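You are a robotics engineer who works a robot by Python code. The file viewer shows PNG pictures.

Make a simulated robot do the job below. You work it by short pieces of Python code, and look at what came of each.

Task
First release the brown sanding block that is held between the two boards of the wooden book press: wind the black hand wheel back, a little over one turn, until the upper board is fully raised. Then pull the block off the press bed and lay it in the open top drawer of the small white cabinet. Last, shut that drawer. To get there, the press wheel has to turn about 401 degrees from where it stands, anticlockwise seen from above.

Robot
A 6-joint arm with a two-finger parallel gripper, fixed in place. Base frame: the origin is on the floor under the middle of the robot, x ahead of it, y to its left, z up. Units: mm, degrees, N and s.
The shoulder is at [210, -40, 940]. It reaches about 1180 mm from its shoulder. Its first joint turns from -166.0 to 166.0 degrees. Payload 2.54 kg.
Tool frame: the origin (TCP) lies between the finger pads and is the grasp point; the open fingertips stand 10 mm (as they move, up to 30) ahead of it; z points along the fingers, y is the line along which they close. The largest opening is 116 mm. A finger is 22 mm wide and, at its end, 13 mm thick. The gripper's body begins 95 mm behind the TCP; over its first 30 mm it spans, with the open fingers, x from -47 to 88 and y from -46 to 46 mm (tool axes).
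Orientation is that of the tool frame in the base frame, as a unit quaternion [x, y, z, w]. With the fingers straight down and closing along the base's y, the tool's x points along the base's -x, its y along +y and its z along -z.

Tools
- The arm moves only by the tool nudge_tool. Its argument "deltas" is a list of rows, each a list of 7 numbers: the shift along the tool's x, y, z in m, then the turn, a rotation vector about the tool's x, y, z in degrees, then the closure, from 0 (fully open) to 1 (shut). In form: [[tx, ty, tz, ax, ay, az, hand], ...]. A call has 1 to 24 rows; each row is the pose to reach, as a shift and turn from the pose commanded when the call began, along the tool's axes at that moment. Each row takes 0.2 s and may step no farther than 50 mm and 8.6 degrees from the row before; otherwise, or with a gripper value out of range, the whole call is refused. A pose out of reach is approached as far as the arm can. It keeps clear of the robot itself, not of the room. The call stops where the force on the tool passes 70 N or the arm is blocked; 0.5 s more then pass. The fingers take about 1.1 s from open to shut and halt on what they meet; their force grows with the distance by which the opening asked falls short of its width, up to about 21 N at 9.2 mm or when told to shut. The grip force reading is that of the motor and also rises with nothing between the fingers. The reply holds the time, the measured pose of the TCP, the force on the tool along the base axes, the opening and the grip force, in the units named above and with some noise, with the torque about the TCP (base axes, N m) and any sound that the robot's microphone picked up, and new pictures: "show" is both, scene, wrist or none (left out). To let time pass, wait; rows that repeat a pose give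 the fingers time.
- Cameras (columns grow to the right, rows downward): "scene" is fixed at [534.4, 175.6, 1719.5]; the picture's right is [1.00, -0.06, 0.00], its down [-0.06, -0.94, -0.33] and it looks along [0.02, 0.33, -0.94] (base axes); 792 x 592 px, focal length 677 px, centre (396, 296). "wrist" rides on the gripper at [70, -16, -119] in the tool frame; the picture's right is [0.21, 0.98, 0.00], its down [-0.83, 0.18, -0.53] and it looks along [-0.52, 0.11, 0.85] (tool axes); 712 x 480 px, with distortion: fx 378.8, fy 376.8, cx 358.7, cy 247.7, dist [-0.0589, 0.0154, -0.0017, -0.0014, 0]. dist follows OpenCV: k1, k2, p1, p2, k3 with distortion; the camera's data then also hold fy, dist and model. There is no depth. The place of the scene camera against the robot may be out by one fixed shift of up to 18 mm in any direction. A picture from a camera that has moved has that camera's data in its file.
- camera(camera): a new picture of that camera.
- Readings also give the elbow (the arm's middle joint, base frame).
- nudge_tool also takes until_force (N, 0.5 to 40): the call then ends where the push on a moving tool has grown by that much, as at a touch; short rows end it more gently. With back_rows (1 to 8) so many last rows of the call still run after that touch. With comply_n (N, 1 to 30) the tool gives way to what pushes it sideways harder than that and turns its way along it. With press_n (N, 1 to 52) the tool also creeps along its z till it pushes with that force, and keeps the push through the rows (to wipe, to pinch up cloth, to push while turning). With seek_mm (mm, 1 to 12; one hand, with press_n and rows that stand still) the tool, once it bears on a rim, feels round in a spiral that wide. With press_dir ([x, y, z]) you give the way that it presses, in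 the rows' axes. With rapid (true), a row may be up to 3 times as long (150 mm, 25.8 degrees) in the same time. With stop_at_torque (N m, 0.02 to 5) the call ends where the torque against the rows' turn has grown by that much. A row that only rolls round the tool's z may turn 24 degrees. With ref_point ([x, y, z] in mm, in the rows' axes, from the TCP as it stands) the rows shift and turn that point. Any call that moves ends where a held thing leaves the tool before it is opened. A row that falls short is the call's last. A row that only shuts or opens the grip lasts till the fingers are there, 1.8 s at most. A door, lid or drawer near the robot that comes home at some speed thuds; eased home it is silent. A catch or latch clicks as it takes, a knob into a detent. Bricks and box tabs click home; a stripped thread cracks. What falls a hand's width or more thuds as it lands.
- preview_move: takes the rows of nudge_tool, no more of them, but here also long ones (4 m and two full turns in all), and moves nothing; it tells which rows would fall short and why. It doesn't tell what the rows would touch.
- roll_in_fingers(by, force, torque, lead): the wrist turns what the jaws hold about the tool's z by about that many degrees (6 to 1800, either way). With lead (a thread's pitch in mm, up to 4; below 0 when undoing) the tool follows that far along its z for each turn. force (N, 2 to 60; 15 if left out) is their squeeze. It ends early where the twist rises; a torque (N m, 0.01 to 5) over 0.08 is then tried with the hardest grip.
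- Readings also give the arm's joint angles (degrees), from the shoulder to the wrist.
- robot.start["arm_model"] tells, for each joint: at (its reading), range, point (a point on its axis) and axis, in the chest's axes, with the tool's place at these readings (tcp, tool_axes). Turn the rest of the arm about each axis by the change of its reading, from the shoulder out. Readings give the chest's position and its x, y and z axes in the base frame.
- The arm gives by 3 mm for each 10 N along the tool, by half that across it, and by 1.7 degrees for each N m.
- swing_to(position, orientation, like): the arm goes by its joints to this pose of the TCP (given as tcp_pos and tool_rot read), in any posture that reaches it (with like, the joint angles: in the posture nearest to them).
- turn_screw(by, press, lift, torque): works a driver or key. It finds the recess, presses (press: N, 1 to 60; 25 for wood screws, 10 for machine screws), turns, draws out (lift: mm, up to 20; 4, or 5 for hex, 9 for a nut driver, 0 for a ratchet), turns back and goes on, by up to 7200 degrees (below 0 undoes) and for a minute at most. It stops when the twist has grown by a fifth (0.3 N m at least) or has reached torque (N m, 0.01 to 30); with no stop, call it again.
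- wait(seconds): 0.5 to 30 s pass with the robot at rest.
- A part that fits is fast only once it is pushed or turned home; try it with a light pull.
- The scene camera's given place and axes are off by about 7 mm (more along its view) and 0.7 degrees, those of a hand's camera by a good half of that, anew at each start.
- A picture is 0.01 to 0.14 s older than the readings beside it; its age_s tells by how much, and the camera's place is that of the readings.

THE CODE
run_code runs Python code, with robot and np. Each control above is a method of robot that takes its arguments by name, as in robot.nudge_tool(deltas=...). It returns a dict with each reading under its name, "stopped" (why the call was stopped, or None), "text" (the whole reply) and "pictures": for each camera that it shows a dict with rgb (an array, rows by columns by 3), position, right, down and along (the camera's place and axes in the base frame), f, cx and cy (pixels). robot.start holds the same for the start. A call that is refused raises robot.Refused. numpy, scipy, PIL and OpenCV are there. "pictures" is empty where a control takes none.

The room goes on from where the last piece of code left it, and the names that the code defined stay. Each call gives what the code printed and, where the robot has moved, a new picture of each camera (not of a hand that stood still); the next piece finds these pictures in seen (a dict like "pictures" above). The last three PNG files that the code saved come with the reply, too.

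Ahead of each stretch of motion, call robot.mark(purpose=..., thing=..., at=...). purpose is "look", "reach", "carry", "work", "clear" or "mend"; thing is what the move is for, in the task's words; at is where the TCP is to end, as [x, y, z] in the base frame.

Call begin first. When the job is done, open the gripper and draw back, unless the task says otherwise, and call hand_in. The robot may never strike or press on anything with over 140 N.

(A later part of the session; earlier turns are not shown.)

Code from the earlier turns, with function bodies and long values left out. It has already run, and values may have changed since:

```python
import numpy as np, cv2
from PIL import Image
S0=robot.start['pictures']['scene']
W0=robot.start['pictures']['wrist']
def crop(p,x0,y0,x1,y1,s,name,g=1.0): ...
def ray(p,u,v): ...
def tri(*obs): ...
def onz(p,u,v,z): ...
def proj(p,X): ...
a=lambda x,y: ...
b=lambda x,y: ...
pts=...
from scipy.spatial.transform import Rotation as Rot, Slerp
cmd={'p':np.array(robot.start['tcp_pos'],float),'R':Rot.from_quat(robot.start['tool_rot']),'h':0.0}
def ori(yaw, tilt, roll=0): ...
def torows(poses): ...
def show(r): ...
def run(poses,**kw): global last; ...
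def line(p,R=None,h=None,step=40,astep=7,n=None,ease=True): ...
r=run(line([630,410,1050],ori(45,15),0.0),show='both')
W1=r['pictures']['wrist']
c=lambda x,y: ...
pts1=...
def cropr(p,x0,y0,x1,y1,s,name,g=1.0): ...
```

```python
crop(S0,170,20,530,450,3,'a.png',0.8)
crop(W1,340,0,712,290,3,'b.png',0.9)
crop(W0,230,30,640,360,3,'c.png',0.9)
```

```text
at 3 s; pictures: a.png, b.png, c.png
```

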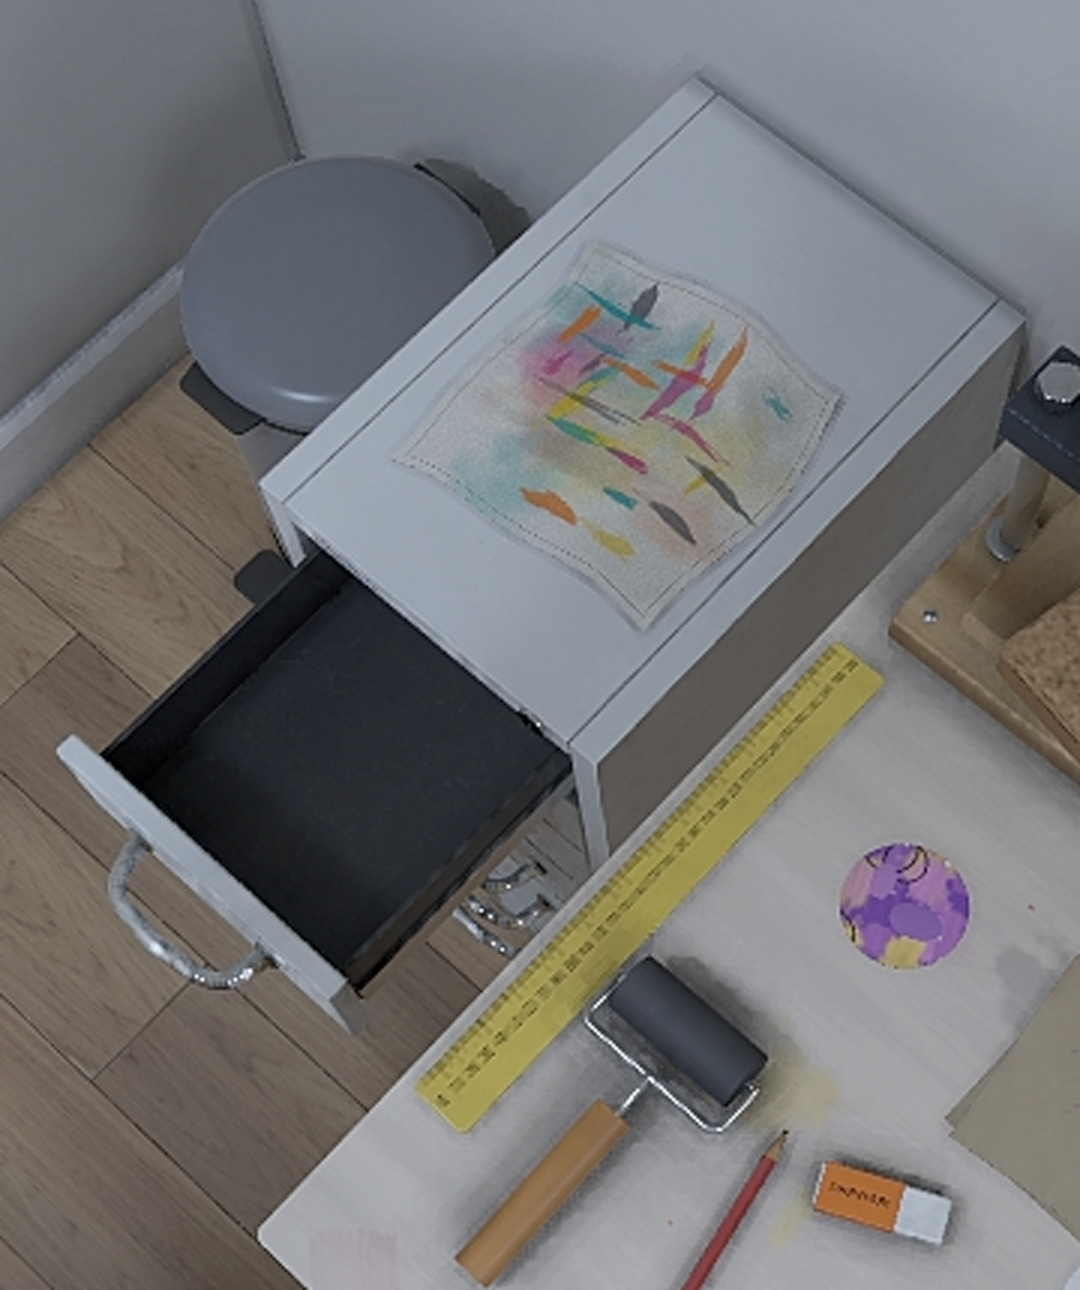

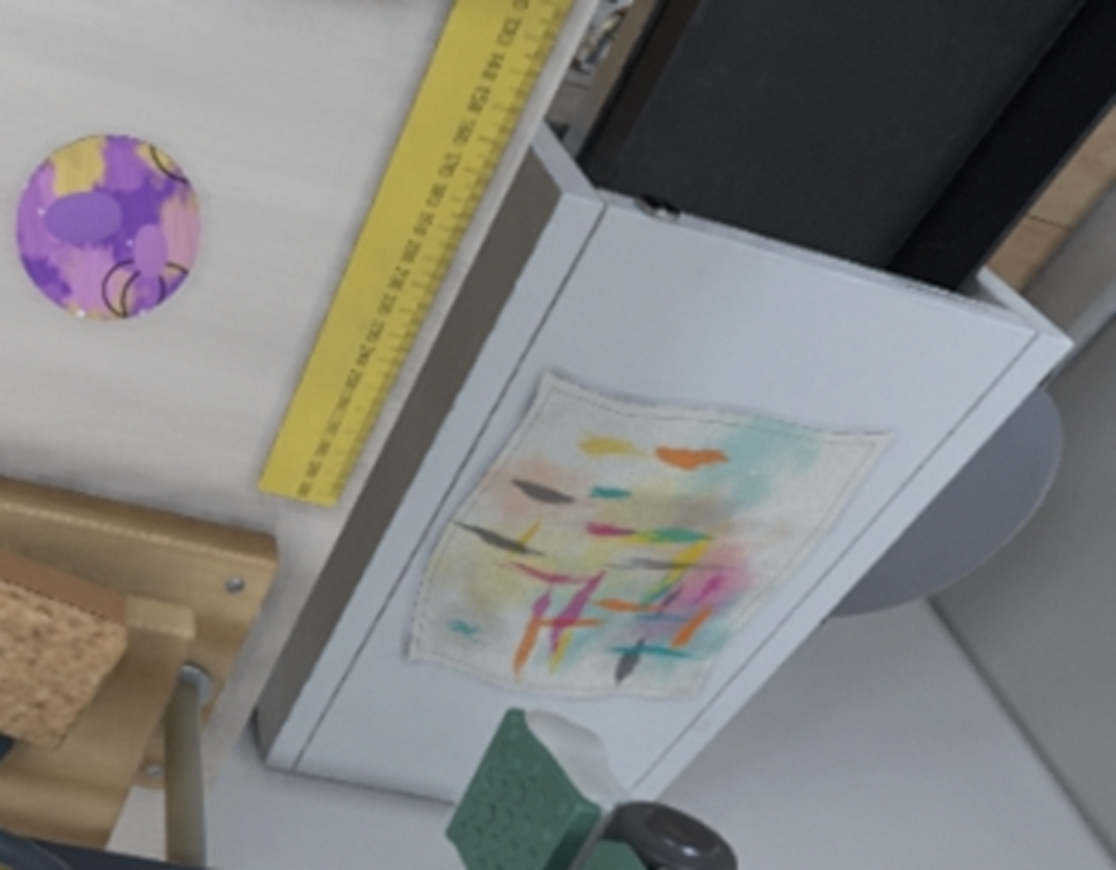

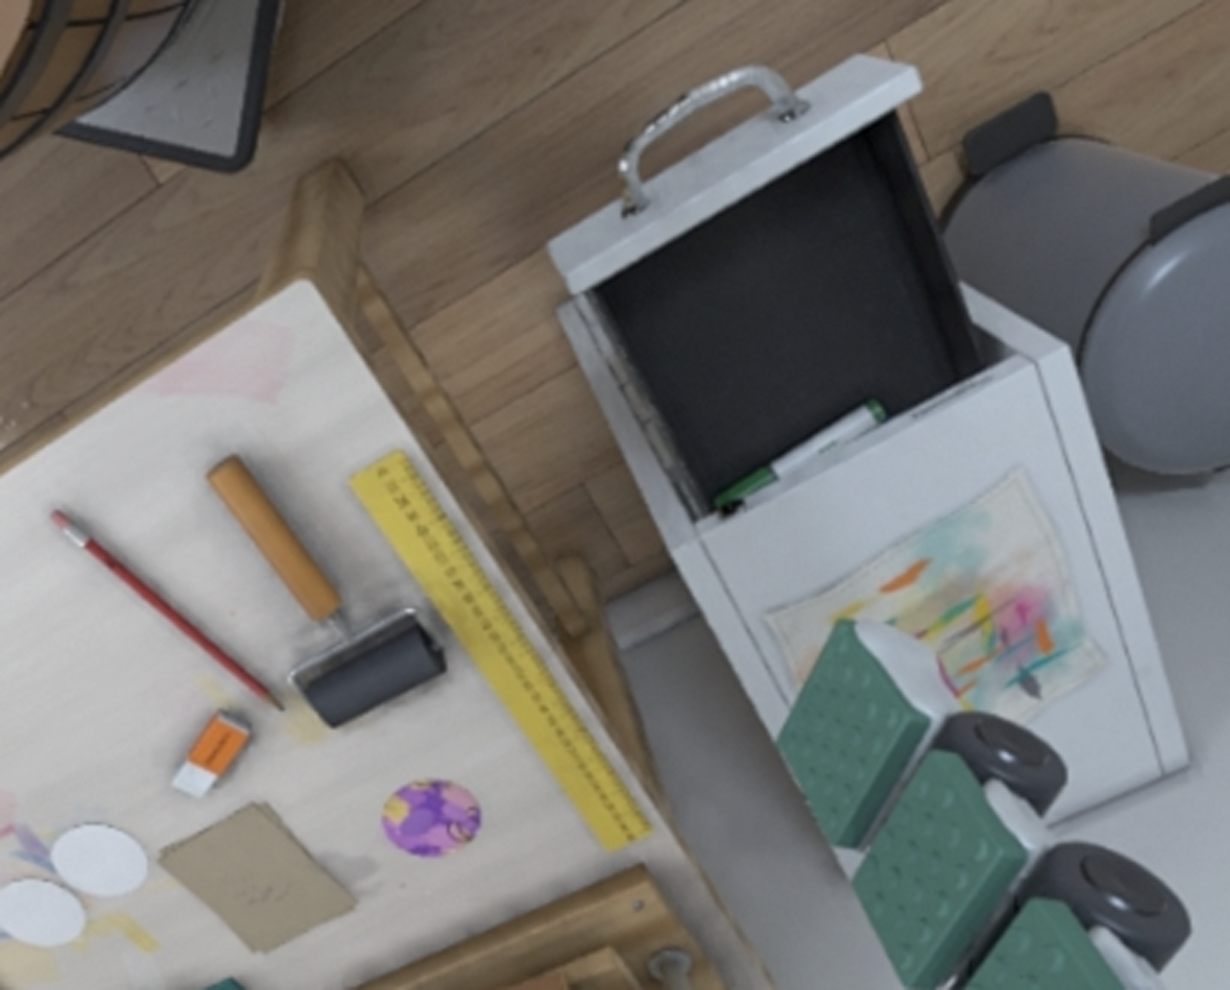

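```python
from scipy.optimize import least_squares
def Z(name,x0,y0,s): return lambda x,y:(name,x0+(x+.5)/s-.5,y0+(y+.5)/s-.5)
sA=Z('S0',460,130,5);w1A=Z('W1',190,130,5);w0A=Z('W0',335,310,7)
sB=Z('S0',170,20,3);w1B=Z('W1',340,0,3);w0B=Z('W0',230,30,3);w1C=Z('W1',200,100,3)
PICS={'S0':S0,'W0':W0,'W1':W1}
OBS={
'screwL':[sA(100,477),w1A(1141,324),w0A(754,153)],
'screwR':[sA(666,916),w1A(285,144),w0A(121,418)],
'screwBL':[w1A(1007,635),w0A(921,392)],
'boltL':[sA(319,87),w1A(1066,968),w0A(944,743)],
'boltR':[sA(951,545),w1A(122,811),w0A(252,990)],
'hub':[sA(631,302),w1A(604,912),w0A(591,885)],
'sptop':[sA(657,250),w1A(586,1026),w0A(604,986)],
'dot':[sA(268,962),w0A(204,107),w1C(376,9)],
'rulerA':[sB(884,679),w1B(259,488),w0B(609,851)],
'rulerB':[sB(837,642),w1B(336,506),w0B(652,831)],
'rulerC':[sB(464,1132),w0B(350,479)],
'rulerD':[sB(415,1090),w0B(401,449)],
'disc':[sB(905,905),w1B(108,227),w0B(432,818)],
'cabFL':[sB(260,483),w1B(1073,344),w0B(1067,346)],
'cabFLi':[sB(282,500),w1B(1037,332),w0B(1034,362)],
'cabFR':[sB(596,764),w1B(563,195),w0B(672,551)],
'cabFRi':[sB(571,744),w1B(606,205),w0B(699,540)],
'cabBR':[sB(1025,320),w1B(267,764)],
'cabBL':[sB(697,76),w0B(1188,764)],
'orange':[sB(551,505),w1B(690,457),w0B(905,578)],
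'grey':[sB(645,303),w1B(629,663),w0B(1030,685)],
'teal':[sB(777,406),w1B(464,628)],
'penciltip':[sB(786,1132),w0B(283,709)],
'drFLo':[sB(57,750),w0B(917,72)],
'drFLi':[sB(73,735),w0B(922,88)],
'drFRo':[sB(331,1003),w0B(566,277)],
'drFRi':[sB(349,986),w0B(573,295)],
'drFRb':[sB(353,1035),w0B(547,245)],
'hdlL':[sB(137,841),w0B(791,108)],
'hdlR':[sB(263,952),w0B(633,205)],
'boardL':[sA(168,468),w1A(1072,413),w0A(701,303)],
'boardR':[sA(630,832),w1A(330,268)],
'boardLb':[sA(155,493),w1A(1070,366),w0A(688,250)],
'boardRb':[sA(615,851),w1A(349,216)],
'blkLb':[sA(213,565),w1A(960,345),w0A(578,308)],
'blkRb':[sA(467,843),w1A(489,169),w0A(201,408)],
'blkLs':[sA(220,543),w1A(957,390),w0A(587,362)],
'blkRs':[sA(478,823),w1A(470,214),w0A(203,457)],
'blkLback':[w1A(845,597),w0A(646,531)],
'blkRback':[sA(650,692),w1A(386,442),w0A(277,617)],
'knobbase':[sA(690,522),w1A(382,762),w0A(354,876)],
'knobfat':[sA(729,457),w1A(331,940),w0A(360,1028)],
}
SAMEZ=[['screwL','screwR','screwBL'],['boltL','boltR'],['rulerA','rulerB','rulerC','rulerD'],['cabFL','cabFLi','cabFR','cabFRi','cabBR','cabBL'],['dot','disc'],['drFLo','drFLi','drFRo','drFRi'],['boardL','boardR'],['boardLb','boardRb'],['hdlL','hdlR']]
SAMEXY=[['hub','sptop'],['knobbase','knobfat'],['boardL','boardLb'],['boardR','boardRb'],['drFRo','drFRb']]
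def adj(p,d):
    M=np.stack([p['right'],p['down'],p['along']],1)
    U,_,Vt=np.linalg.svd(M);M=U@Vt
    M2=M@Rot.from_rotvec(d[3:6],degrees=True).as_matrix()
    q=dict(p);q.update(position=p['position']+M@d[:3],right=M2[:,0],down=M2[:,1],along=M2[:,2]);return q
def bundle(verbose=True):
    global dS,dW,P,CAM
    names=list(OBS);pn=list(PICS);wn=[k for k in pn if k[0]=='W']
    X0=np.array([tri(*[(PICS[n],u,v) for n,u,v in OBS[k]])[0] for k in names])
    idx={n:[(i,u,v) for i,k in enumerate(names) for (m,u,v) in OBS[k] if m==n] for n in pn}
    def cams(x):
        return {n:(adj(PICS[n],x[:6]) if n[0]=='S' else adj(PICS[n],x[6:12]+x[12+6*wn.index(n):18+6*wn.index(n)])) for n in pn}
    o=12+6*len(wn)
    def res(x):
        X=x[o:].reshape(-1,3);cs=cams(x);r=[]
        for n in pn:
            if not idx[n]: continue
            I=np.array(idx[n]);r.append(((proj(cs[n],X[I[:,0].astype(int)])-I[:,1:])/0.5).ravel())
        r+= [x[:3]/10,x[3:6]/0.5,x[6:9]/2.5,x[9:12]/0.3,(x[12:o].reshape(-1,6)/[.4,.4,.4,.05,.05,.05]).ravel()]
        for g in SAMEZ:
            z=X[[names.index(k) for k in g],2];r.append((z-z.mean())/0.4)
        for g in SAMEXY:
            z=X[[names.index(k) for k in g],:2];r.append(((z-z.mean(0))/0.4).ravel())
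        return np.concatenate(r)
    s=least_squares(res,np.r_[np.zeros(o),X0.ravel()],loss='soft_l1',f_scale=1.5)
    dS=s.x[:6];dW=s.x[6:12];CAM=cams(s.x);P=dict(zip(names,s.x[o:].reshape(-1,3)))
    cov=np.linalg.inv(s.jac.T@s.jac);sd=np.sqrt(np.diag(cov))
    print('dS',dS.round(2),'dW',dW.round(2),'sd',sd[:12].round(2))
    if verbose:
        for i,k in enumerate(names):
            print(k,P[k].round(1),sd[o+3*i:o+3*i+3].round(1),[round(float(np.linalg.norm(proj(CAM[n],P[k])[0]-[u,v])),1) for n,u,v in OBS[k]])
bundle()
print('ruler',np.linalg.norm(P['rulerA']-P['rulerC']),'block',np.linalg.norm(P['blkLb']-P['blkRb']),np.linalg.norm(P['blkLs']-P['blkRs']),np.linalg.norm(P['blkLback']-P['blkRback']))
```

```text
dS [ 8.18  2.39 12.69 -0.02 -0.66  0.14] dW [ 1.04 -1.39 -2.44  0.07  0.18 -0.22] sd [3.22 3.   4.39 0.15 0.17 0.23 2.2  2.49 2.77 0.12 0.16 0.21]
screwL [683.  601.5 781.6] [2.1 2.2 4.2] [0.4, 0.3, 0.1]
screwR [830.1 453.9 781.6] [3.  2.7 4.2] [0.1, 0.2, 0.3]
screwBL [767.7 685.3 781.6] [2.5 2.6 4.2] [0.1, 0.1]
boltL [727.9 639.4 931.7] [2.1 2.3 3.6] [0.8, 0.3, 0.6]
boltR [868.6 500.3 931.8] [3.  2.7 3.6] [0.2, 0.3, 0.7]
hub [798.3 570.6 935.7] [2.5 2.4 3.6] [0.1, 0.1, 0.2]
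sptop [798.2 570.7 962.4] [2.5 2.4 3.5] [0.3, 0.1, 0.4]
dot [719.6 454.  759.6] [2.5 2.4 4.4] [0.3, 0.3, 0.3]
rulerA [659.2 577.4 761.1] [2.1 2.1 4.2] [0.2, 0.2, 0.1]
rulerB [636.7 599.8 761.2] [2.  2.1 4.2] [0.3, 0.6, 0.6]
rulerC [441.1 360.2 761.1] [2.2 2.3 4.2] [0.2, 0.2]
rulerD [418.6 382.  761.1] [2.1 2.2 4.2] [0.2, 0.2]
disc [658.1 457.9 759.5] [2.3 2.3 4.4] [0.6, 0.5, 0.3]
cabFL [311.7 792.2 616.4] [1.6 1.9 4.8] [0.4, 0.2, 0.1]
cabFLi [326.1 777.5 616.3] [1.6 1.9 4.8] [0.9, 0.4, 0.4]
cabFR [507.  596.8 616.3] [1.8 1.8 4.8] [0.1, 0.3, 0.4]
cabFRi [492.5 610.7 616.4] [1.8 1.8 4.8] [0.5, 0.5, 0.7]
cabBR [785.9 875.4 616.4] [2.7 3.2 4.8] [0.5, 0.6]
cabBL [ 594.1 1071.9  616.3] [2.1 3.2 4.9] [0.2, 0.3]
orange [487.6 763.  620.5] [1.6 2.2 5.1] [0.0, 0.0, 0.1]
grey [550.6 900.4 618.7] [1.8 3.  5.4] [0.5, 0.7, 0.2]
teal [628.9 824.8 614.9] [2.  4.5 7. ] [0.3, 0.3]
penciltip [592.  350.9 763.7] [2.4 2.5 4.6] [0.2, 0.3]
drFLo [188.7 636.9 591.3] [2.1 2.3 5.3] [0.9, 0.9]
drFLi [196.9 644.7 591.2] [2.  2.1 5.3] [0.2, 0.2]
drFRo [349.3 472.6 591.2] [2.2 2.2 5.3] [0.7, 0.9]
drFRi [359.6 481.2 591.2] [2.1 2.2 5.3] [0.4, 0.4]
drFRb [349.  472.5 507.8] [2.2 2.2 6.4] [0.3, 0.2]
hdlL [226.7 587.6 554.4] [2.1 2.3 6. ] [0.5, 0.5]
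hdlR [303.4 512.5 554.4] [2.2 2.7 6. ] [1.1, 1.2]
boardL [693.1 580.5 831.1] [2.1 2.2 4. ] [0.9, 0.8, 0.4]
boardR [808.9 464.3 831.3] [2.8 2.6 4. ] [0.5, 0.6]
boardLb [693.  580.6 813.5] [2.1 2.2 4.1] [0.2, 0.1, 0.2]
boardRb [808.9 464.2 813.5] [2.8 2.6 4.1] [0.1, 0.1]
blkLb [704.2 550.6 830.3] [2.3 2.3 4.2] [0.3, 0.4, 0.3]
blkRb [763.9 463.5 830.1] [2.7 2.5 4.3] [0.1, 0.2, 0.7]
blkLs [703.7 549.3 847.8] [2.2 2.3 4.2] [0.2, 0.3, 0.7]
blkRs [763.6 462.9 847. ] [2.7 2.5 4.2] [0.5, 0.2, 0.3]
blkLback [750.8 580.2 860.5] [2.7 2.7 4.2] [0.2, 0.3]
blkRback [811.9 494.1 857.4] [2.9 2.6 4. ] [0.1, 0.2, 0.3]
knobbase [802.2 508.4 938.2] [2.7 2.5 3.6] [0.7, 0.2, 0.5]
knobfat [801.9 508.2 977.3] [2.6 2.5 3.5] [0.7, 0.2, 0.2]
ruler 307.8397295607005 block 105.62273811189668 105.20534544659971 105.61321650097577
at 3 s; pictures: none, as the robot has not moved
```

```python
def toolframe(p,r):
    R=Rot.from_quat(r['tool_rot']);q=dict(p)
    q.update(position=R.inv().apply(p['position']-np.array(r['tcp_pos'])),right=R.inv().apply(p['right']),down=R.inv().apply(p['down']),along=R.inv().apply(p['along']));return q
T1=toolframe(adj(W1,dW),r)
def ony(p,u,v,y):
    o,d=ray(p,u,v);return (o+d*(y-o[1])/d[1]).round(1)
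print([ony(T1,u,v,58) for u,v in [(510,237),(489,277),(507,311),(523,270)]],[ony(T1,u,v,-58) for u,v in [(218,177),(217,225),(190,255),(187,203)]])
Rk=ori(45,15);zk=Rk.apply([0,0,1])
K0=np.array([802,508.3,975.])
robot.mark(purpose="reach",thing="red knob of the black hand wheel",at=K0.tolist())
r2=run(line(K0-55*zk-[0,0,3],Rk,0.55),show='both')
W2=r2['pictures']['wrist'];S2=r2['pictures']['scene']
print(proj(adj(W2,dW),[P['hub'],P['knobfat'],P['knobbase']]))
crop(W2,180,60,580,400,3,'a.png',0.9)
```

```text
[array([14.6, 58. ,  4. ]), array([-5.4, 58. ,  4.6]), array([ -4.6,  58. , -17.2]), array([ 11.4,  58. , -13.5])] [array([  4.9, -58. ,  25.4]), array([-18.5, -58. ,  26.1]), array([-13.5, -58. ,  -5.6]), array([  8.9, -58. ,  -7.5])]
clock: 5.0
tcp_pos: [790.0, 497.6, 1025.9]
tool_rot: [-0.38, 0.916, 0.05, 0.12]
ft_force: [-0.4, -0.1, -0.2]
ft_torque: [-0.02, 0.05, 0.02]
opening: 52.4
grip_force: 0.1
joint angles: [-42.6, 32.0, 0.0, 97.6, 0.8, 75.0, -2.6]
elbow: [386.1, 119.0, 1320.3]
joints allow a turn about the tool's z of: [170.0, -170.0]
chest position: [210.4, 2.1, 939.6]
chest axes: [[1.0, 0.0, -0.0009], [0.0, 1.0, -0.0012], [0.0009, 0.0012, 1.0]]
[[413.20668315 217.06300124]
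 [352.57296934 194.31384081]
 [356.97625322 151.15874747]]
at 5 s; pictures: scene, wrist, a.png
```

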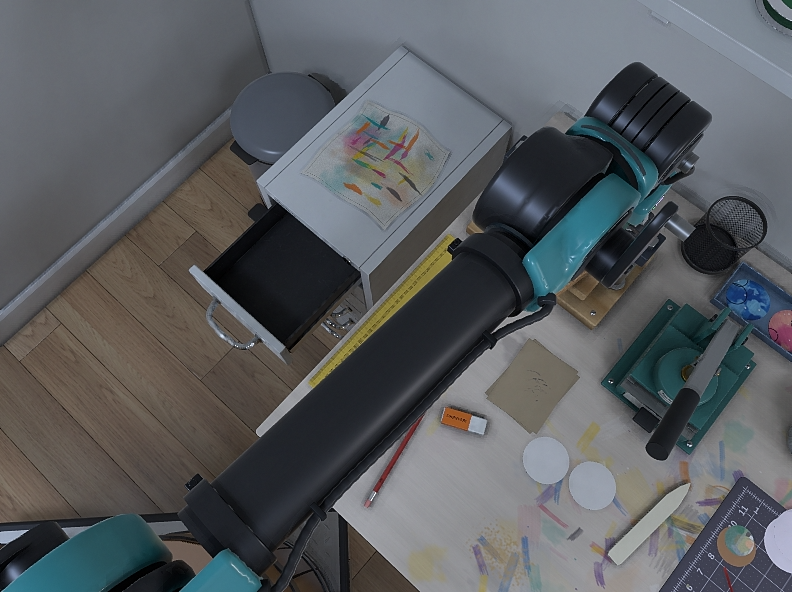

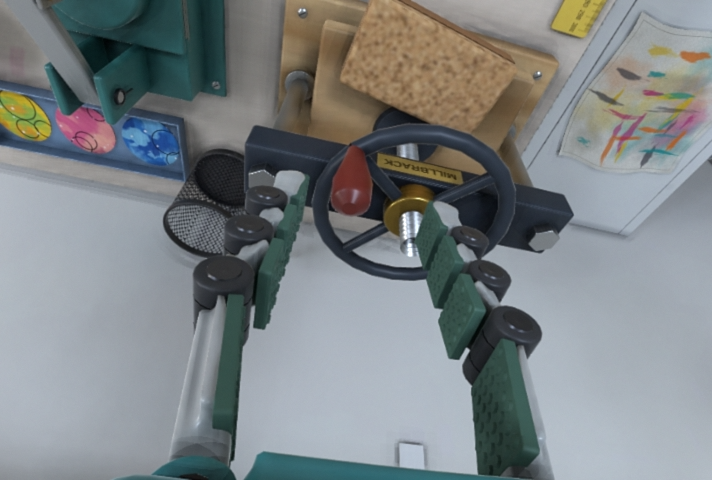

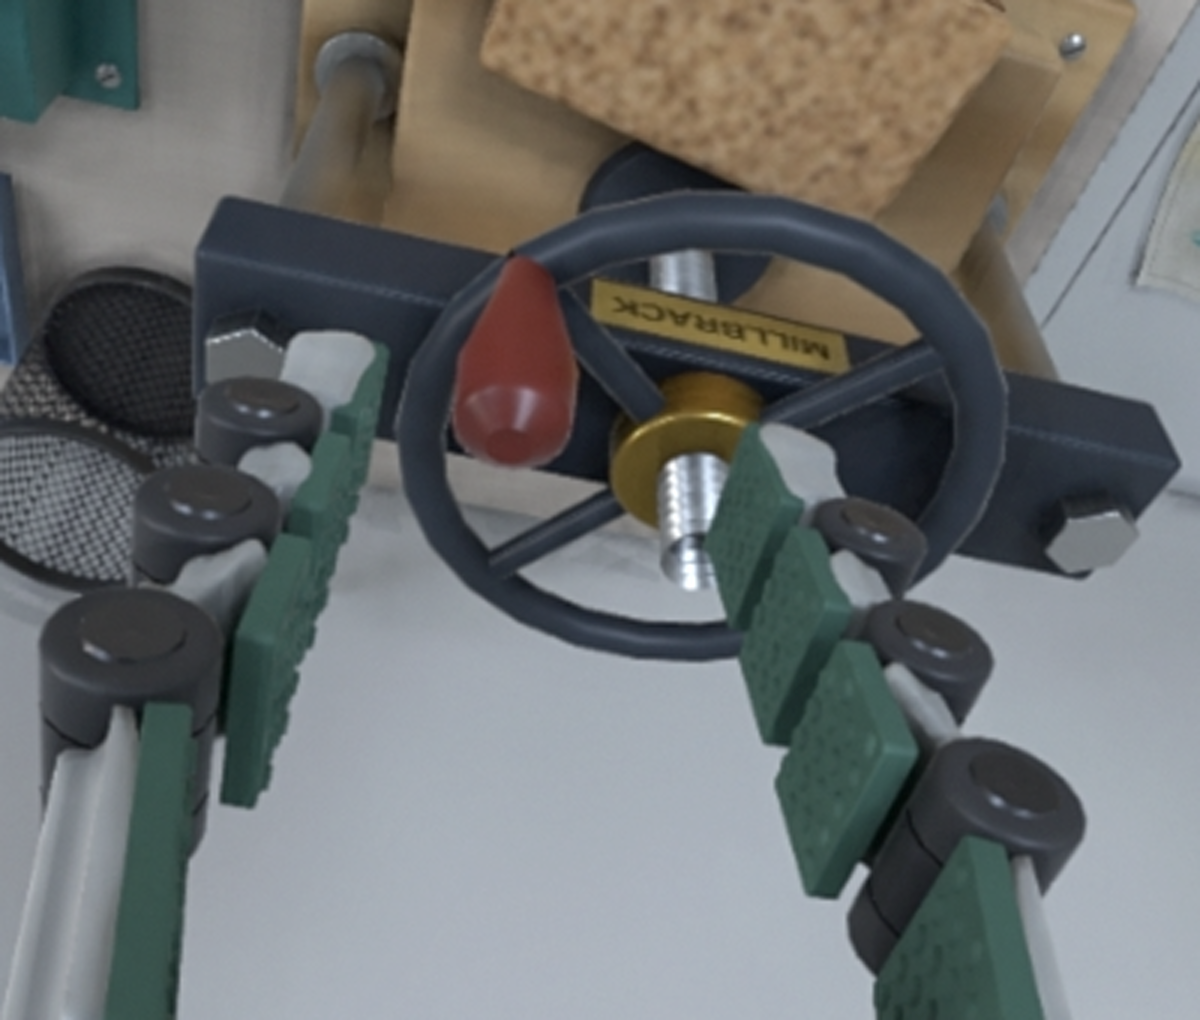

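```python
PICS['W2']=W2;w2A=Z('W2',180,60,3)
OBS['screwL'].append(w2A(1072,45));OBS['boltL'].append(w2A(1092,540));OBS['boltR'].append(w2A(245,362))
OBS['blkRback'].append(w2A(481,59));OBS['blkLback'].append(w2A(872,220));OBS['boardL'].append(w2A(1061,74))
OBS['knobbase'].append(w2A(527,275));OBS['knobfat'].append(w2A(515,408));OBS['sptop'].append(w2A(688,562));OBS['hub'].append(w2A(692,474))
OBS['screwR'].append(('W2',302.5,12.5));OBS['cabBR'].append(('W2',626,236));OBS['rulerA'].append(('W2',551,28));OBS['teal'].append(('W2',583,140.5))
bundle()
def sym(T,L,Rr):
    f=lambda x:np.r_[proj(T,[x[0],-x[1],x[2]])[0]-L,proj(T,[x[0],x[1],x[2]])[0]-Rr]
    s=least_squares(f,[0,30,10]);return s.x.round(1),s.fun.round(1)
T2=toolframe(adj(W2,dW),r2)
print(sym(T2,(218,177),(510,237)),sym(T2,(217,225),(489,277)),sym(T2,w2A(388,350)[1:],w2A(752,424)[1:]))
print('knob joints',sym(T2,w2A(258,396)[1:],w2A(870,524)[1:]),sym(T2,w2A(203,494)[1:],w2A(927,633)[1:]),sym(T2,w2A(133,634)[1:],w2A(1015,788)[1:]))
# wheel rim circle from W2 and S0
im=W2['rgb'].copy();im=cv2.resize(im,None,fx=2,fy=2,interpolation=cv2.INTER_CUBIC)
t=np.radians(np.arange(0,360,5))
for rr,zz,col in [(57,932,(255,0,0)),(68,932,(0,255,0))]:
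    for u,v in proj(CAM['W2'],np.c_[P['hub'][0]+rr*np.cos(t),P['hub'][1]+rr*np.sin(t),zz+0*t]): cv2.circle(im,(int(2*u+.5),int(2*v+.5)),1,col,-1)
for zz,rr in [(940,4),(975,10.5),(986,4)]:
    for u,v in proj(CAM['W2'],np.c_[P['knobfat'][0]+rr*np.cos(t),P['knobfat'][1]+rr*np.sin(t),zz+0*t]): cv2.circle(im,(int(2*u+.5),int(2*v+.5)),0,(255,255,0),-1)
Image.fromarray(cv2.resize(im[200:620,580:1080],None,fx=2,fy=2)).save('a.png')
```

```text
dS [10.5   3.22 10.57 -0.08 -0.82  0.32] dW [ 0.72 -3.09 -3.52  0.16  0.11 -0.09] sd [3.01 2.91 3.98 0.14 0.15 0.17 1.95 2.71 3.13 0.09 0.13 0.16]
screwL [683.2 600.7 778.2] [1.6 2.  4.1] [0.4, 0.3, 0.2, 0.1]
screwR [830.6 452.5 778.2] [2.1 2.4 4.1] [0.2, 0.6, 0.5, 0.6]
screwBL [768.6 684.9 778.2] [1.9 2.3 4.1] [0.1, 0.1]
boltL [729. 639. 929.] [1.6 2.1 3.8] [0.7, 0.3, 0.7, 0.1]
boltR [869.3 497.7 929.1] [2.1 2.4 3.9] [0.9, 0.5, 0.7, 1.1]
hub [800.5 570.3 932.2] [1.8 2.2 3.9] [0.5, 0.2, 0.3, 0.1]
sptop [800.9 570.2 959.1] [1.9 2.2 3.8] [1.0, 0.7, 0.5, 2.5]
dot [719.5 452.4 756.3] [2.  2.3 4.4] [0.2, 0.2, 0.2]
rulerA [659.3 577.  757.8] [1.7 2.  4.1] [0.2, 0.3, 0.2, 0.3]
rulerB [636.6 599.2 757.9] [1.7 2.  4.2] [0.3, 0.7, 0.6]
rulerC [439.6 359.1 757.8] [2.  2.1 4.2] [0.2, 0.2]
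rulerD [417.  381.  757.8] [2.  2.1 4.2] [0.2, 0.2]
disc [657.7 456.5 756.3] [1.9 2.2 4.4] [0.7, 0.7, 0.3]
cabFL [310.3 792.7 614. ] [1.5 1.8 4.6] [0.3, 0.2, 0.1]
cabFLi [324.8 777.8 613.9] [1.5 1.9 4.6] [1.0, 0.4, 0.4]
cabFR [505.9 595.9 613.9] [1.7 1.9 4.6] [0.1, 0.3, 0.5]
cabFRi [491.4 609.8 614.1] [1.7 1.9 4.6] [0.5, 0.5, 0.6]
cabBR [785.8 876.2 614.1] [2.1 2.9 4.6] [1.5, 0.3, 137.5]
cabBL [ 594.2 1072.   614. ] [1.8 2.6 4.6] [0.2, 0.4]
orange [486.8 763.  617.5] [1.5 2.2 4.9] [0.0, 0.0, 0.1]
grey [550.4 900.7 615.7] [1.5 2.8 5.2] [0.4, 0.7, 0.2]
teal [628.3 822.  614.3] [1.6 3.1 5.4] [0.5, 0.5, 0.5]
penciltip [591.3 349.3 760.5] [2.1 2.3 4.6] [0.2, 0.2]
drFLo [186.3 637.  589.3] [2.  2.2 5.2] [0.9, 0.9]
drFLi [194.6 644.9 589.3] [1.8 2.1 5.2] [0.1, 0.1]
drFRo [347.  471.6 589.3] [2.  2.1 5.2] [0.8, 1.0]
drFRi [357.6 480.3 589.3] [2.  2.1 5.2] [0.4, 0.5]
drFRb [346.7 471.6 505.5] [2.1 2.1 6.2] [0.3, 0.2]
hdlL [224.3 587.3 552.7] [2.  2.3 5.8] [0.5, 0.5]
hdlR [301.2 511.7 552.7] [2.  2.6 5.8] [1.1, 1.2]
boardL [694.  580.  827.4] [1.6 2.  4. ] [0.7, 0.9, 0.4, 0.2]
boardR [809.8 462.7 827.6] [2.1 2.3 4.1] [0.5, 0.6]
boardLb [693.6 580.1 809.8] [1.7 2.  4.1] [0.2, 0.3, 0.2]
boardRb [809.8 462.6 809.8] [2.1 2.3 4.1] [0.1, 0.1]
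blkLb [704.5 549.6 827.2] [1.8 2.2 4.3] [0.3, 0.4, 0.3]
blkRb [764.4 461.9 826.9] [2.1 2.4 4.3] [0.2, 0.2, 0.7]
blkLs [704.1 548.4 844.7] [1.8 2.3 4.3] [0.2, 0.2, 0.7]
blkRs [764.2 461.3 843.8] [2.1 2.3 4.2] [0.6, 0.3, 0.3]
blkLback [748.8 575.4 860.6] [1.7 2.3 4.1] [0.7, 1.4, 0.7]
blkRback [812.  492.  855.2] [2.  2.3 4.1] [0.4, 0.2, 0.4, 0.2]
knobbase [803.1 507.  935.5] [1.9 2.3 3.9] [0.8, 0.0, 0.4, 0.2]
knobfat [802.8 507.  975.3] [1.9 2.3 3.8] [1.0, 0.4, 0.2, 0.6]
(array([22.1, 48.9, -9. ]), array([-0.1,  0.6,  0.1, -0.7])) (array([ 4.2, 49. , -8.2]), array([-0.1,  0.7,  0.1, -0.8])) (array([23.4, 21.9,  4. ]), array([ 0. , -0.2, -0. ,  0.2]))
knob joints (array([ 21.7,  33.4, -12.1]), array([-0.2,  1. ,  0.2, -1. ])) (array([ 21.2,  34. , -32.2]), array([-0.1,  0.5,  0.1, -0.5])) (array([ 23.1,  33.2, -55.7]), array([-0.1,  0.5,  0.1, -0.6]))
at 5 s; pictures: a.png
```

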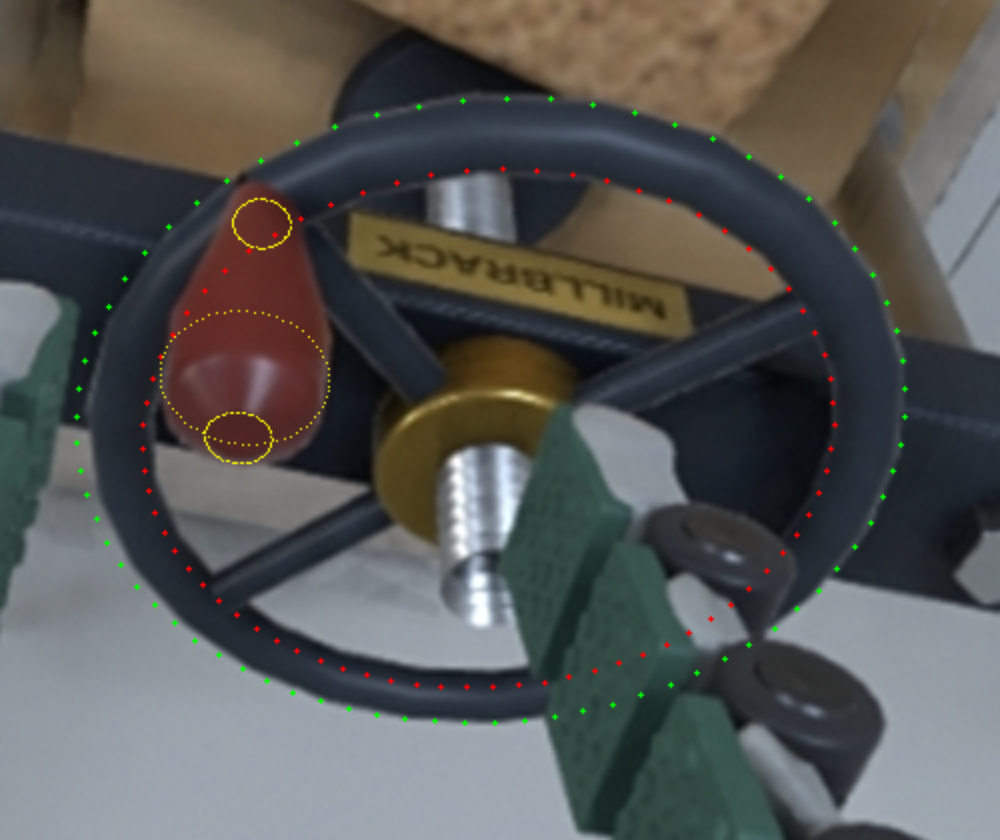

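```python
OBS['cabBR']=OBS['cabBR'][:2];OBS['hub']=OBS['hub'][:3];OBS['sptop']=OBS['sptop'][:3];OBS['blkLback']=OBS['blkLback'][:2]
cropf=lambda p,x0,y0,n:cv2.resize(p['rgb'][y0:y0+100,x0:x0+100],None,fx=6,fy=6,interpolation=cv2.INTER_CUBIC)
Image.fromarray(np.vstack([np.hstack([cropf(W0,150,160,0),cropf(W0,475,225,0)]),np.hstack([cropf(W2,240,160,0),cropf(W2,400,190,0)])])).save('a.png')
```

```text
at 5 s; pictures: a.png
```

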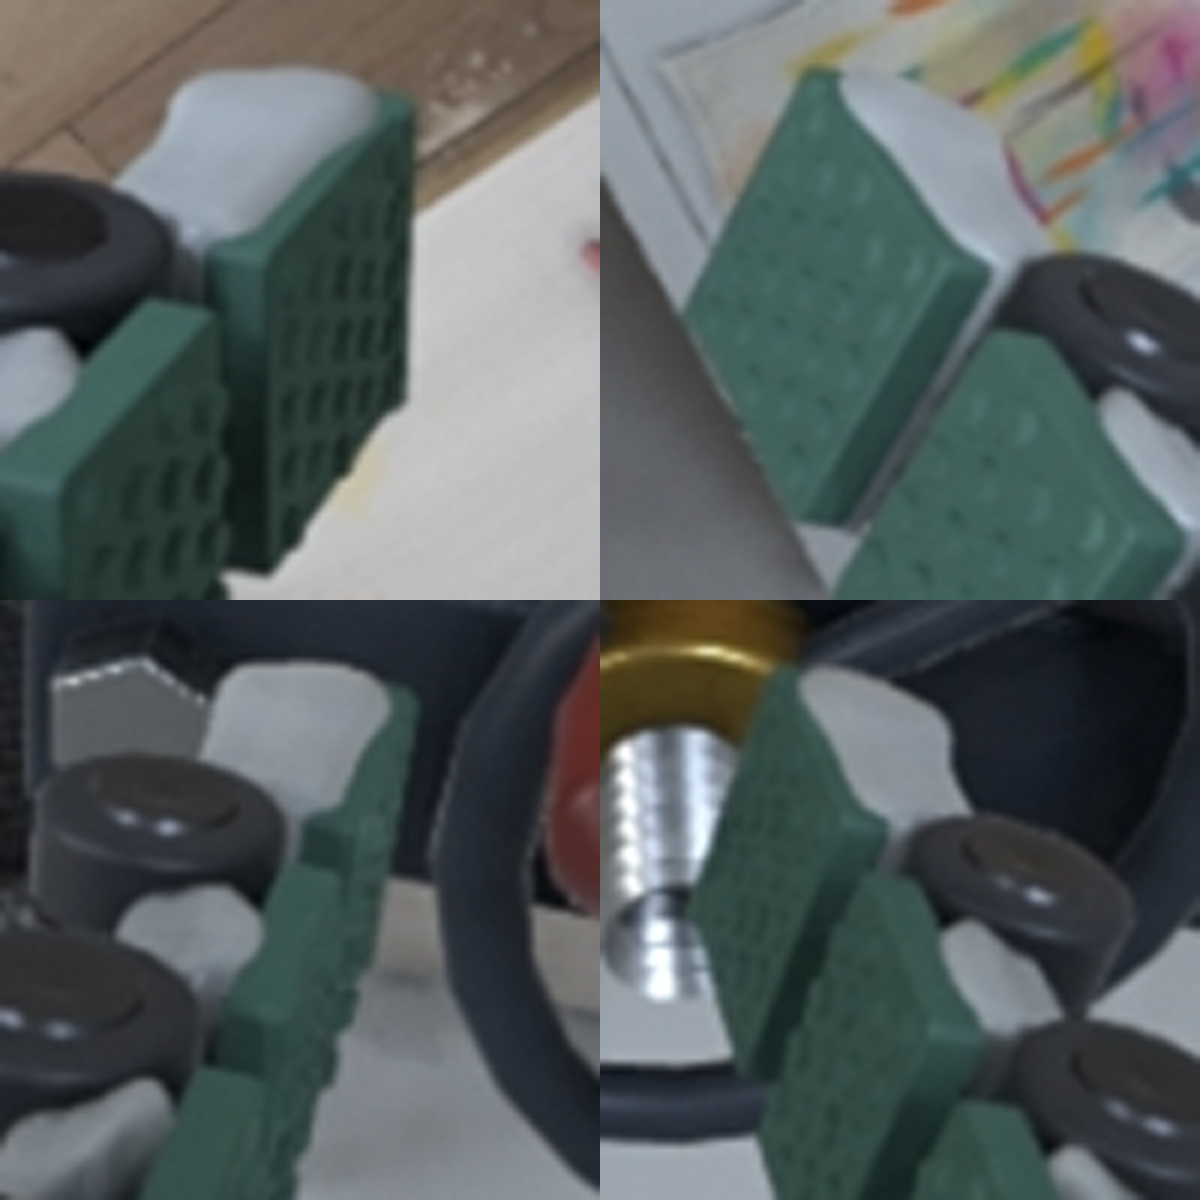

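```python
fz=lambda x0,y0,x,y:(x0+(x+.5)/6-.5,y0+(y+.5)/6-.5)
FING=[ # (pixel, sign x, y, z-index)
(fz(150,160,416,100),1,-58,0),(fz(150,160,408,403),-1,-58,0),(fz(150,160,268,255),1,-58,1),(fz(150,160,268,576),-1,-58,1),
(fz(475,225,205,72),1,58,0),(fz(475,225,84,316),-1,58,0),(fz(475,225,345,255),1,58,1),(fz(475,225,198,520),-1,58,1),
(fz(240,160,419,98),1,-26.2,2),(fz(400,190,175,70),1,26.2,2),(fz(400,190,90,312),-1,26.2,2),(fz(400,190,245,218),1,26.2,3),(fz(400,190,150,478),-1,26.2,3),(fz(240,160,372,222),1,-26.2,3)]
TW=toolframe(W0,robot.start)
def bundle(verbose=True):
    global dS,dW,P,CAM
    names=list(OBS);pn=list(PICS);wn=[k for k in pn if k[0]=='W']
    X0=np.array([tri(*[(PICS[n],u,v) for n,u,v in OBS[k]])[0] for k in names])
    idx={n:[(i,u,v) for i,k in enumerate(names) for (m,u,v) in OBS[k] if m==n] for n in pn}
    def cams(x):
        return {n:(adj(PICS[n],x[:6]) if n[0]=='S' else adj(PICS[n],x[6:12]+x[12+6*wn.index(n):18+6*wn.index(n)])) for n in pn}
    o0=12+6*len(wn);o=o0+6
    def res(x):
        X=x[o:].reshape(-1,3);cs=cams(x);r=[];f=x[o0:o]
        for n in pn:
            if not idx[n]: continue
            I=np.array(idx[n]);r.append(((proj(cs[n],X[I[:,0].astype(int)])-I[:,1:])/0.5).ravel())
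        r+= [x[:3]/10,x[3:6]/0.5,x[6:9]/3,x[9:12]/0.3,(x[12:o0].reshape(-1,6)/[.4,.4,.4,.05,.05,.05]).ravel()]
        T=adj(TW,x[6:12])
        r.append(((proj(T,[[sx*f[4],y+np.sign(y)*f[5],f[zi]] for _,sx,y,zi in FING])-np.array([q[0] for q in FING]))/1.0).ravel())
        r.append([(f[0]-10)/1.5,(f[4]-11)/1,f[5]/0.7])
        for g in SAMEZ:
            z=X[[names.index(k) for k in g],2];r.append((z-z.mean())/0.4)
        for g in SAMEXY:
            z=X[[names.index(k) for k in g],:2];r.append(((z-z.mean(0))/0.4).ravel())
        return np.concatenate(r)
    s=least_squares(res,np.r_[np.zeros(o0),10,-12,25,3,11,0,X0.ravel()],loss='soft_l1',f_scale=1.5)
    dS=s.x[:6];dW=s.x[6:12];CAM=cams(s.x);P=dict(zip(names,s.x[o:].reshape(-1,3)))
    cov=np.linalg.inv(s.jac.T@s.jac);sd=np.sqrt(np.diag(cov))
    print('dS',dS.round(2),'dW',dW.round(2),'sd',sd[:12].round(2),'fing',s.x[o0:o].round(1))
    if verbose:
        for i,k in enumerate(names):
            print(k,P[k].round(1),sd[o+3*i:o+3*i+3].round(1),[round(float(np.linalg.norm(proj(CAM[n],P[k])[0]-[u,v])),1) for n,u,v in OBS[k]])
bundle()
print('mid bolts',(P['boltL']+P['boltR'])/2)
# rim fit (torus outline): outer silhouette points
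outer=[sA(370,290),sA(893,320),sA(620,74),sA(640,545),sA(440,135),sA(815,145),sA(440,465),sA(820,480),w2A(399,420),w2A(1006,430),w2A(720,190),w2A(680,660),w2A(900,232),w2A(470,582),w2A(560,640),w1A(600,692),w1A(926,920),w1A(640,1076),w1A(850,1020),w1A(800,745)]
inner=[sA(413,290),sA(853,320),sA(620,111),sA(640,503),w2A(446,430),w2A(953,430),w2A(720,250),w2A(680,622),w1A(600,745),w1A(868,920),w1A(680,1037)]
t=np.radians(np.arange(0,360,.5))
def rimres(x):
    pts=np.c_[x[0]+x[3]*np.cos(t),x[1]+x[3]*np.sin(t),x[2]+0*t];out=[]
    for n,u,v in outer+inner:
        o,d=ray(CAM[n],u,v);out.append(np.linalg.norm(np.cross(pts-o,d),axis=1).min()-x[4])
    return np.array(out)
s=least_squares(rimres,[799.5,569.5,932,62,5.5],loss='soft_l1',f_scale=.5);print(s.x.round(1),s.fun.round(1));RIM=s.x
```

```text
dS [13.08  4.78  6.99 -0.05 -0.8   0.15] dW [-3.27 -1.72 -4.26  0.09  0.25 -0.22] sd [2.52 2.04 2.1  0.13 0.15 0.11 0.32 0.82 1.56 0.09 0.1  0.1 ] fing [  9.9 -12.9  28.1   5.7  10.7   0.5]
screwL [686.1 599.9 779.1] [0.8 1.1 2.1] [0.4, 0.3, 0.2, 0.1]
screwR [834.4 451.8 779. ] [1.1 1.1 2.1] [0.3, 0.5, 0.5, 0.5]
screwBL [771.6 684.6 779. ] [1.2 1.6 2.1] [0.1, 0.1]
boltL [731.8 638.4 930.3] [0.7 1.3 1.8] [0.6, 0.3, 0.7, 0.1]
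boltR [873.  497.1 930.5] [1.2 1.1 1.9] [0.9, 0.7, 0.7, 1.1]
hub [802.5 568.8 934.5] [1.  1.2 2. ] [0.1, 0.1, 0.2]
sptop [802.4 568.8 961.4] [1.  1.2 1.9] [0.2, 0.1, 0.4]
dot [723.1 451.3 757. ] [1.1 1.1 2.5] [0.3, 0.3, 0.3]
rulerA [662.3 576.1 758.4] [0.8 1.1 2.1] [0.2, 0.3, 0.2, 0.3]
rulerB [639.5 598.3 758.5] [0.9 1.2 2.1] [0.3, 0.7, 0.6]
rulerC [442.5 356.8 758.4] [1.1 1.  2.1] [0.2, 0.3]
rulerD [419.8 378.8 758.4] [1.  1.  2.1] [0.2, 0.2]
disc [661.1 455.3 756.9] [1.  1.1 2.5] [0.6, 0.6, 0.3]
cabFL [311.7 791.6 613.7] [1.1 1.5 2.6] [0.3, 0.3, 0.1]
cabFLi [326.2 776.7 613.6] [1.1 1.5 2.6] [0.9, 0.4, 0.4]
cabFR [508.5 594.8 613.6] [1.  1.2 2.6] [0.1, 0.3, 0.4]
cabFRi [493.9 608.8 613.7] [1.1 1.2 2.6] [0.5, 0.5, 0.7]
cabBR [788.9 875.  613.7] [1.6 2.1 2.7] [0.5, 0.6]
cabBL [ 595.9 1073.1  613.6] [1.5 2.2 2.7] [0.2, 0.3]
orange [488.9 762.3 617.6] [1.  1.8 3.2] [0.1, 0.0, 0.1]
grey [552.3 900.6 615.8] [1.2 2.5 3.6] [0.5, 0.7, 0.2]
teal [630.5 821.2 615.5] [1.1 2.8 3.9] [0.5, 0.5, 0.4]
penciltip [594.6 347.5 761. ] [1.2 1.1 2.8] [0.2, 0.2]
drFLo [188.  635.  588.8] [1.4 1.8 3.5] [0.9, 0.9]
drFLi [196.2 642.9 588.7] [1.2 1.7 3.5] [0.1, 0.1]
drFRo [349.7 469.6 588.7] [1.2 1.4 3.5] [0.7, 0.9]
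drFRi [360.2 478.4 588.7] [1.2 1.4 3.5] [0.4, 0.4]
drFRb [349.3 469.6 504.9] [1.2 1.4 4.7] [0.3, 0.2]
hdlL [226.3 585.3 552. ] [1.3 1.8 4.4] [0.5, 0.5]
hdlR [303.6 509.7 552. ] [1.2 2.2 4.3] [1.1, 1.2]
boardL [697.  579.2 828.4] [0.8 1.1 2. ] [0.7, 0.9, 0.4, 0.3]
boardR [813.4 461.9 828.6] [1.1 1.1 2.1] [0.6, 0.7]
boardLb [696.6 579.2 810.8] [0.8 1.1 2.1] [0.2, 0.2, 0.2]
boardRb [813.4 461.8 810.8] [1.1 1.1 2.1] [0.1, 0.1]
blkLb [707.6 548.7 828.2] [1.  1.4 2.5] [0.3, 0.4, 0.3]
blkRb [767.9 460.9 828. ] [1.3 1.2 2.6] [0.1, 0.2, 0.7]
blkLs [707.2 547.4 845.8] [1.  1.4 2.5] [0.2, 0.2, 0.7]
blkRs [767.6 460.3 845. ] [1.3 1.2 2.5] [0.5, 0.3, 0.3]
blkLback [754.6 578.5 858.7] [1.7 1.9 2.7] [0.2, 0.2]
blkRback [815.6 491.2 856.2] [1.  1.1 2.2] [0.3, 0.1, 0.5, 0.2]
knobbase [806.6 506.2 936.6] [0.9 1.  1.9] [0.6, 0.2, 0.5, 0.2]
knobfat [806.4 506.3 976.5] [0.9 1.  1.8] [1.0, 0.2, 0.2, 0.5]
mid bolts [802.42331924 567.72717188 930.37459914]
[803.1 569.6 931.9  61.6   5.2] [-0.5 -0.3  0.1  0.1  0.1  1.5  1.1 -1.  -0.1  0.3  0.4 -0.2  1.5 -1.1
  0.2 -0.3 -0.2  0.2 -2.   0.5  1.  -0.4 -1.   0.   0.2  0.2  0.1 -0.1
 -0.3  1.8 -1.7]
at 5 s; pictures: none, as the robot has not moved
```

```python
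C=np.array([802.6,568.6]);KN=np.array([806.5,506.3]);RAD=np.linalg.norm(KN-C);A0=np.degrees(np.arctan2(*(KN-C)[::-1]));print(RAD,A0)
off=np.array(r2['tcp_pos'])-cmd['p'];print(off)
G=np.r_[KN,968]-19*zk
robot.mark(purpose="reach",thing="red knob of the black hand wheel",at=G.tolist())
ps=line(G-off,Rk,0.68,step=14)
ps.append((G-off,Rk,1.0))
r3=run(ps,show='both');print(G)
W3=r3['pictures']['wrist'];crop(W3,220,40,540,340,3,'a.png',0.9)
```

```text
62.42195126716243 -86.41794005496946
[-1.9343014  -0.6343014   0.77407955]
clock: 6.6
tcp_pos: [804.4, 504.1, 985.4]
tool_rot: [-0.38, 0.916, 0.05, 0.12]
ft_force: [0.3, 0.6, -0.4]
ft_torque: [0.0, -0.03, 0.01]
opening: 20.5
grip_force: 20.4
joint angles: [-42.2, 34.8, 0.0, 101.8, 0.9, 75.1, -3.0]
elbow: [395.9, 129.5, 1305.4]
joints allow a turn about the tool's z of: [170.0, -170.0]
chest position: [210.4, 2.2, 939.6]
chest axes: [[1.0, 0.0, -0.0009], [0.0, 1.0, -0.0013], [0.0009, 0.0013, 1.0]]
[803.02275866 502.82275866 986.3525907 ]
at 7 s; pictures: scene, wrist, a.png
```

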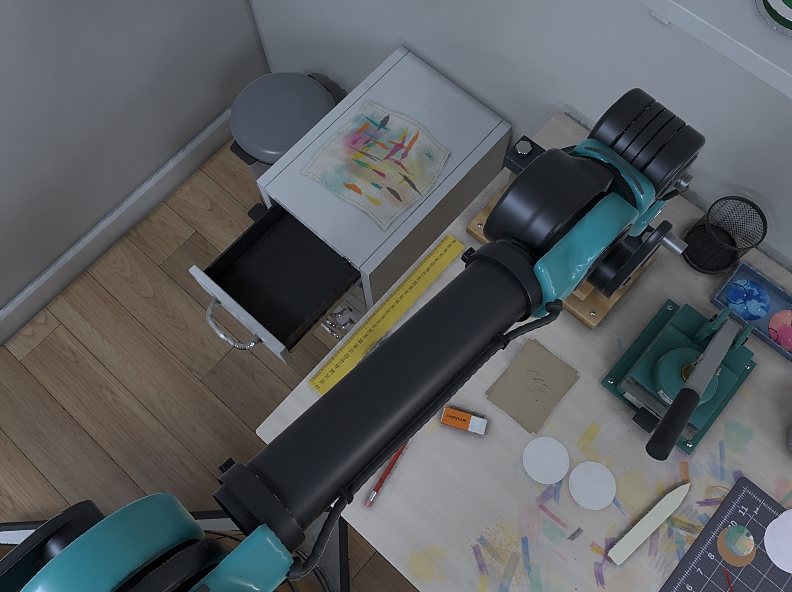

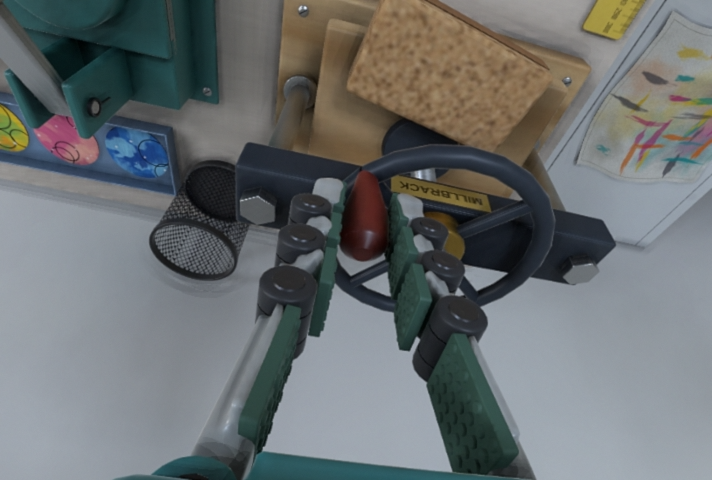

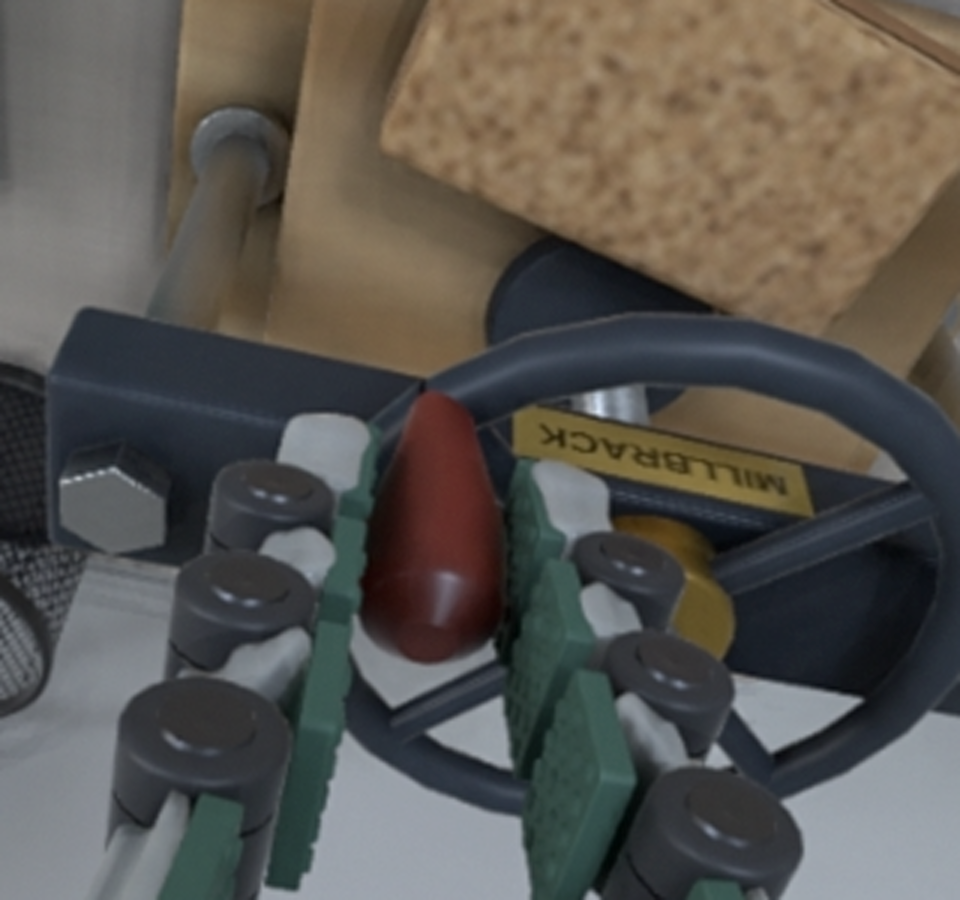

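```python
Pg=cmd['p'].copy()
def crank(a,dz=0,dxy=(0,0)):
    t=np.radians(A0+a);t0=np.radians(A0)
    return (Pg+np.r_[RAD*(np.cos(t)-np.cos(t0))+dxy[0],RAD*(np.sin(t)-np.sin(t0))+dxy[1],dz],Rk,1.0)
def fr(r,a):
    t=np.radians(A0+a);F=np.array(r['ft_force'])
    print('radial',round(F[0]*np.cos(t)+F[1]*np.sin(t),1),'tang',round(-F[0]*np.sin(t)+F[1]*np.cos(t),1),'z',F[2],'meas-cmd',(np.array(r['tcp_pos'])-crank(a)[0]).round(1))
robot.mark(purpose="work",thing="black hand wheel",at=crank(401)[0].tolist())
r4=run([crank(a) for a in (3,8,15,23,32,41,50)],show='both');fr(r4,50)
W4=r4['pictures']['wrist'];crop(W4,220,40,540,340,3,'a.png',0.9)
```

```text
clock: 8.4
tcp_pos: [849.0, 528.1, 987.2]
tool_rot: [-0.382, 0.915, 0.05, 0.117]
ft_force: [-5.8, 1.0, 0.5]
ft_torque: [-0.03, 0.12, 0.14]
opening: 20.5
grip_force: 21.1
joint angles: [-41.2, 42.3, 0.0, 96.3, 1.3, 75.3, -4.2]
elbow: [434.0, 154.2, 1271.0]
joints allow a turn about the tool's z of: [170.0, -160.0]
chest position: [210.3, 2.4, 939.6]
chest axes: [[1.0, -0.0001, -0.0008], [0.0001, 1.0, -0.0015], [0.0008, 0.0015, 1.0]]
radial -5.3 tang -2.6 z 0.5 meas-cmd [-2.3 -0.6  1.6]
at 8 s; pictures: scene, wrist, a.png
```

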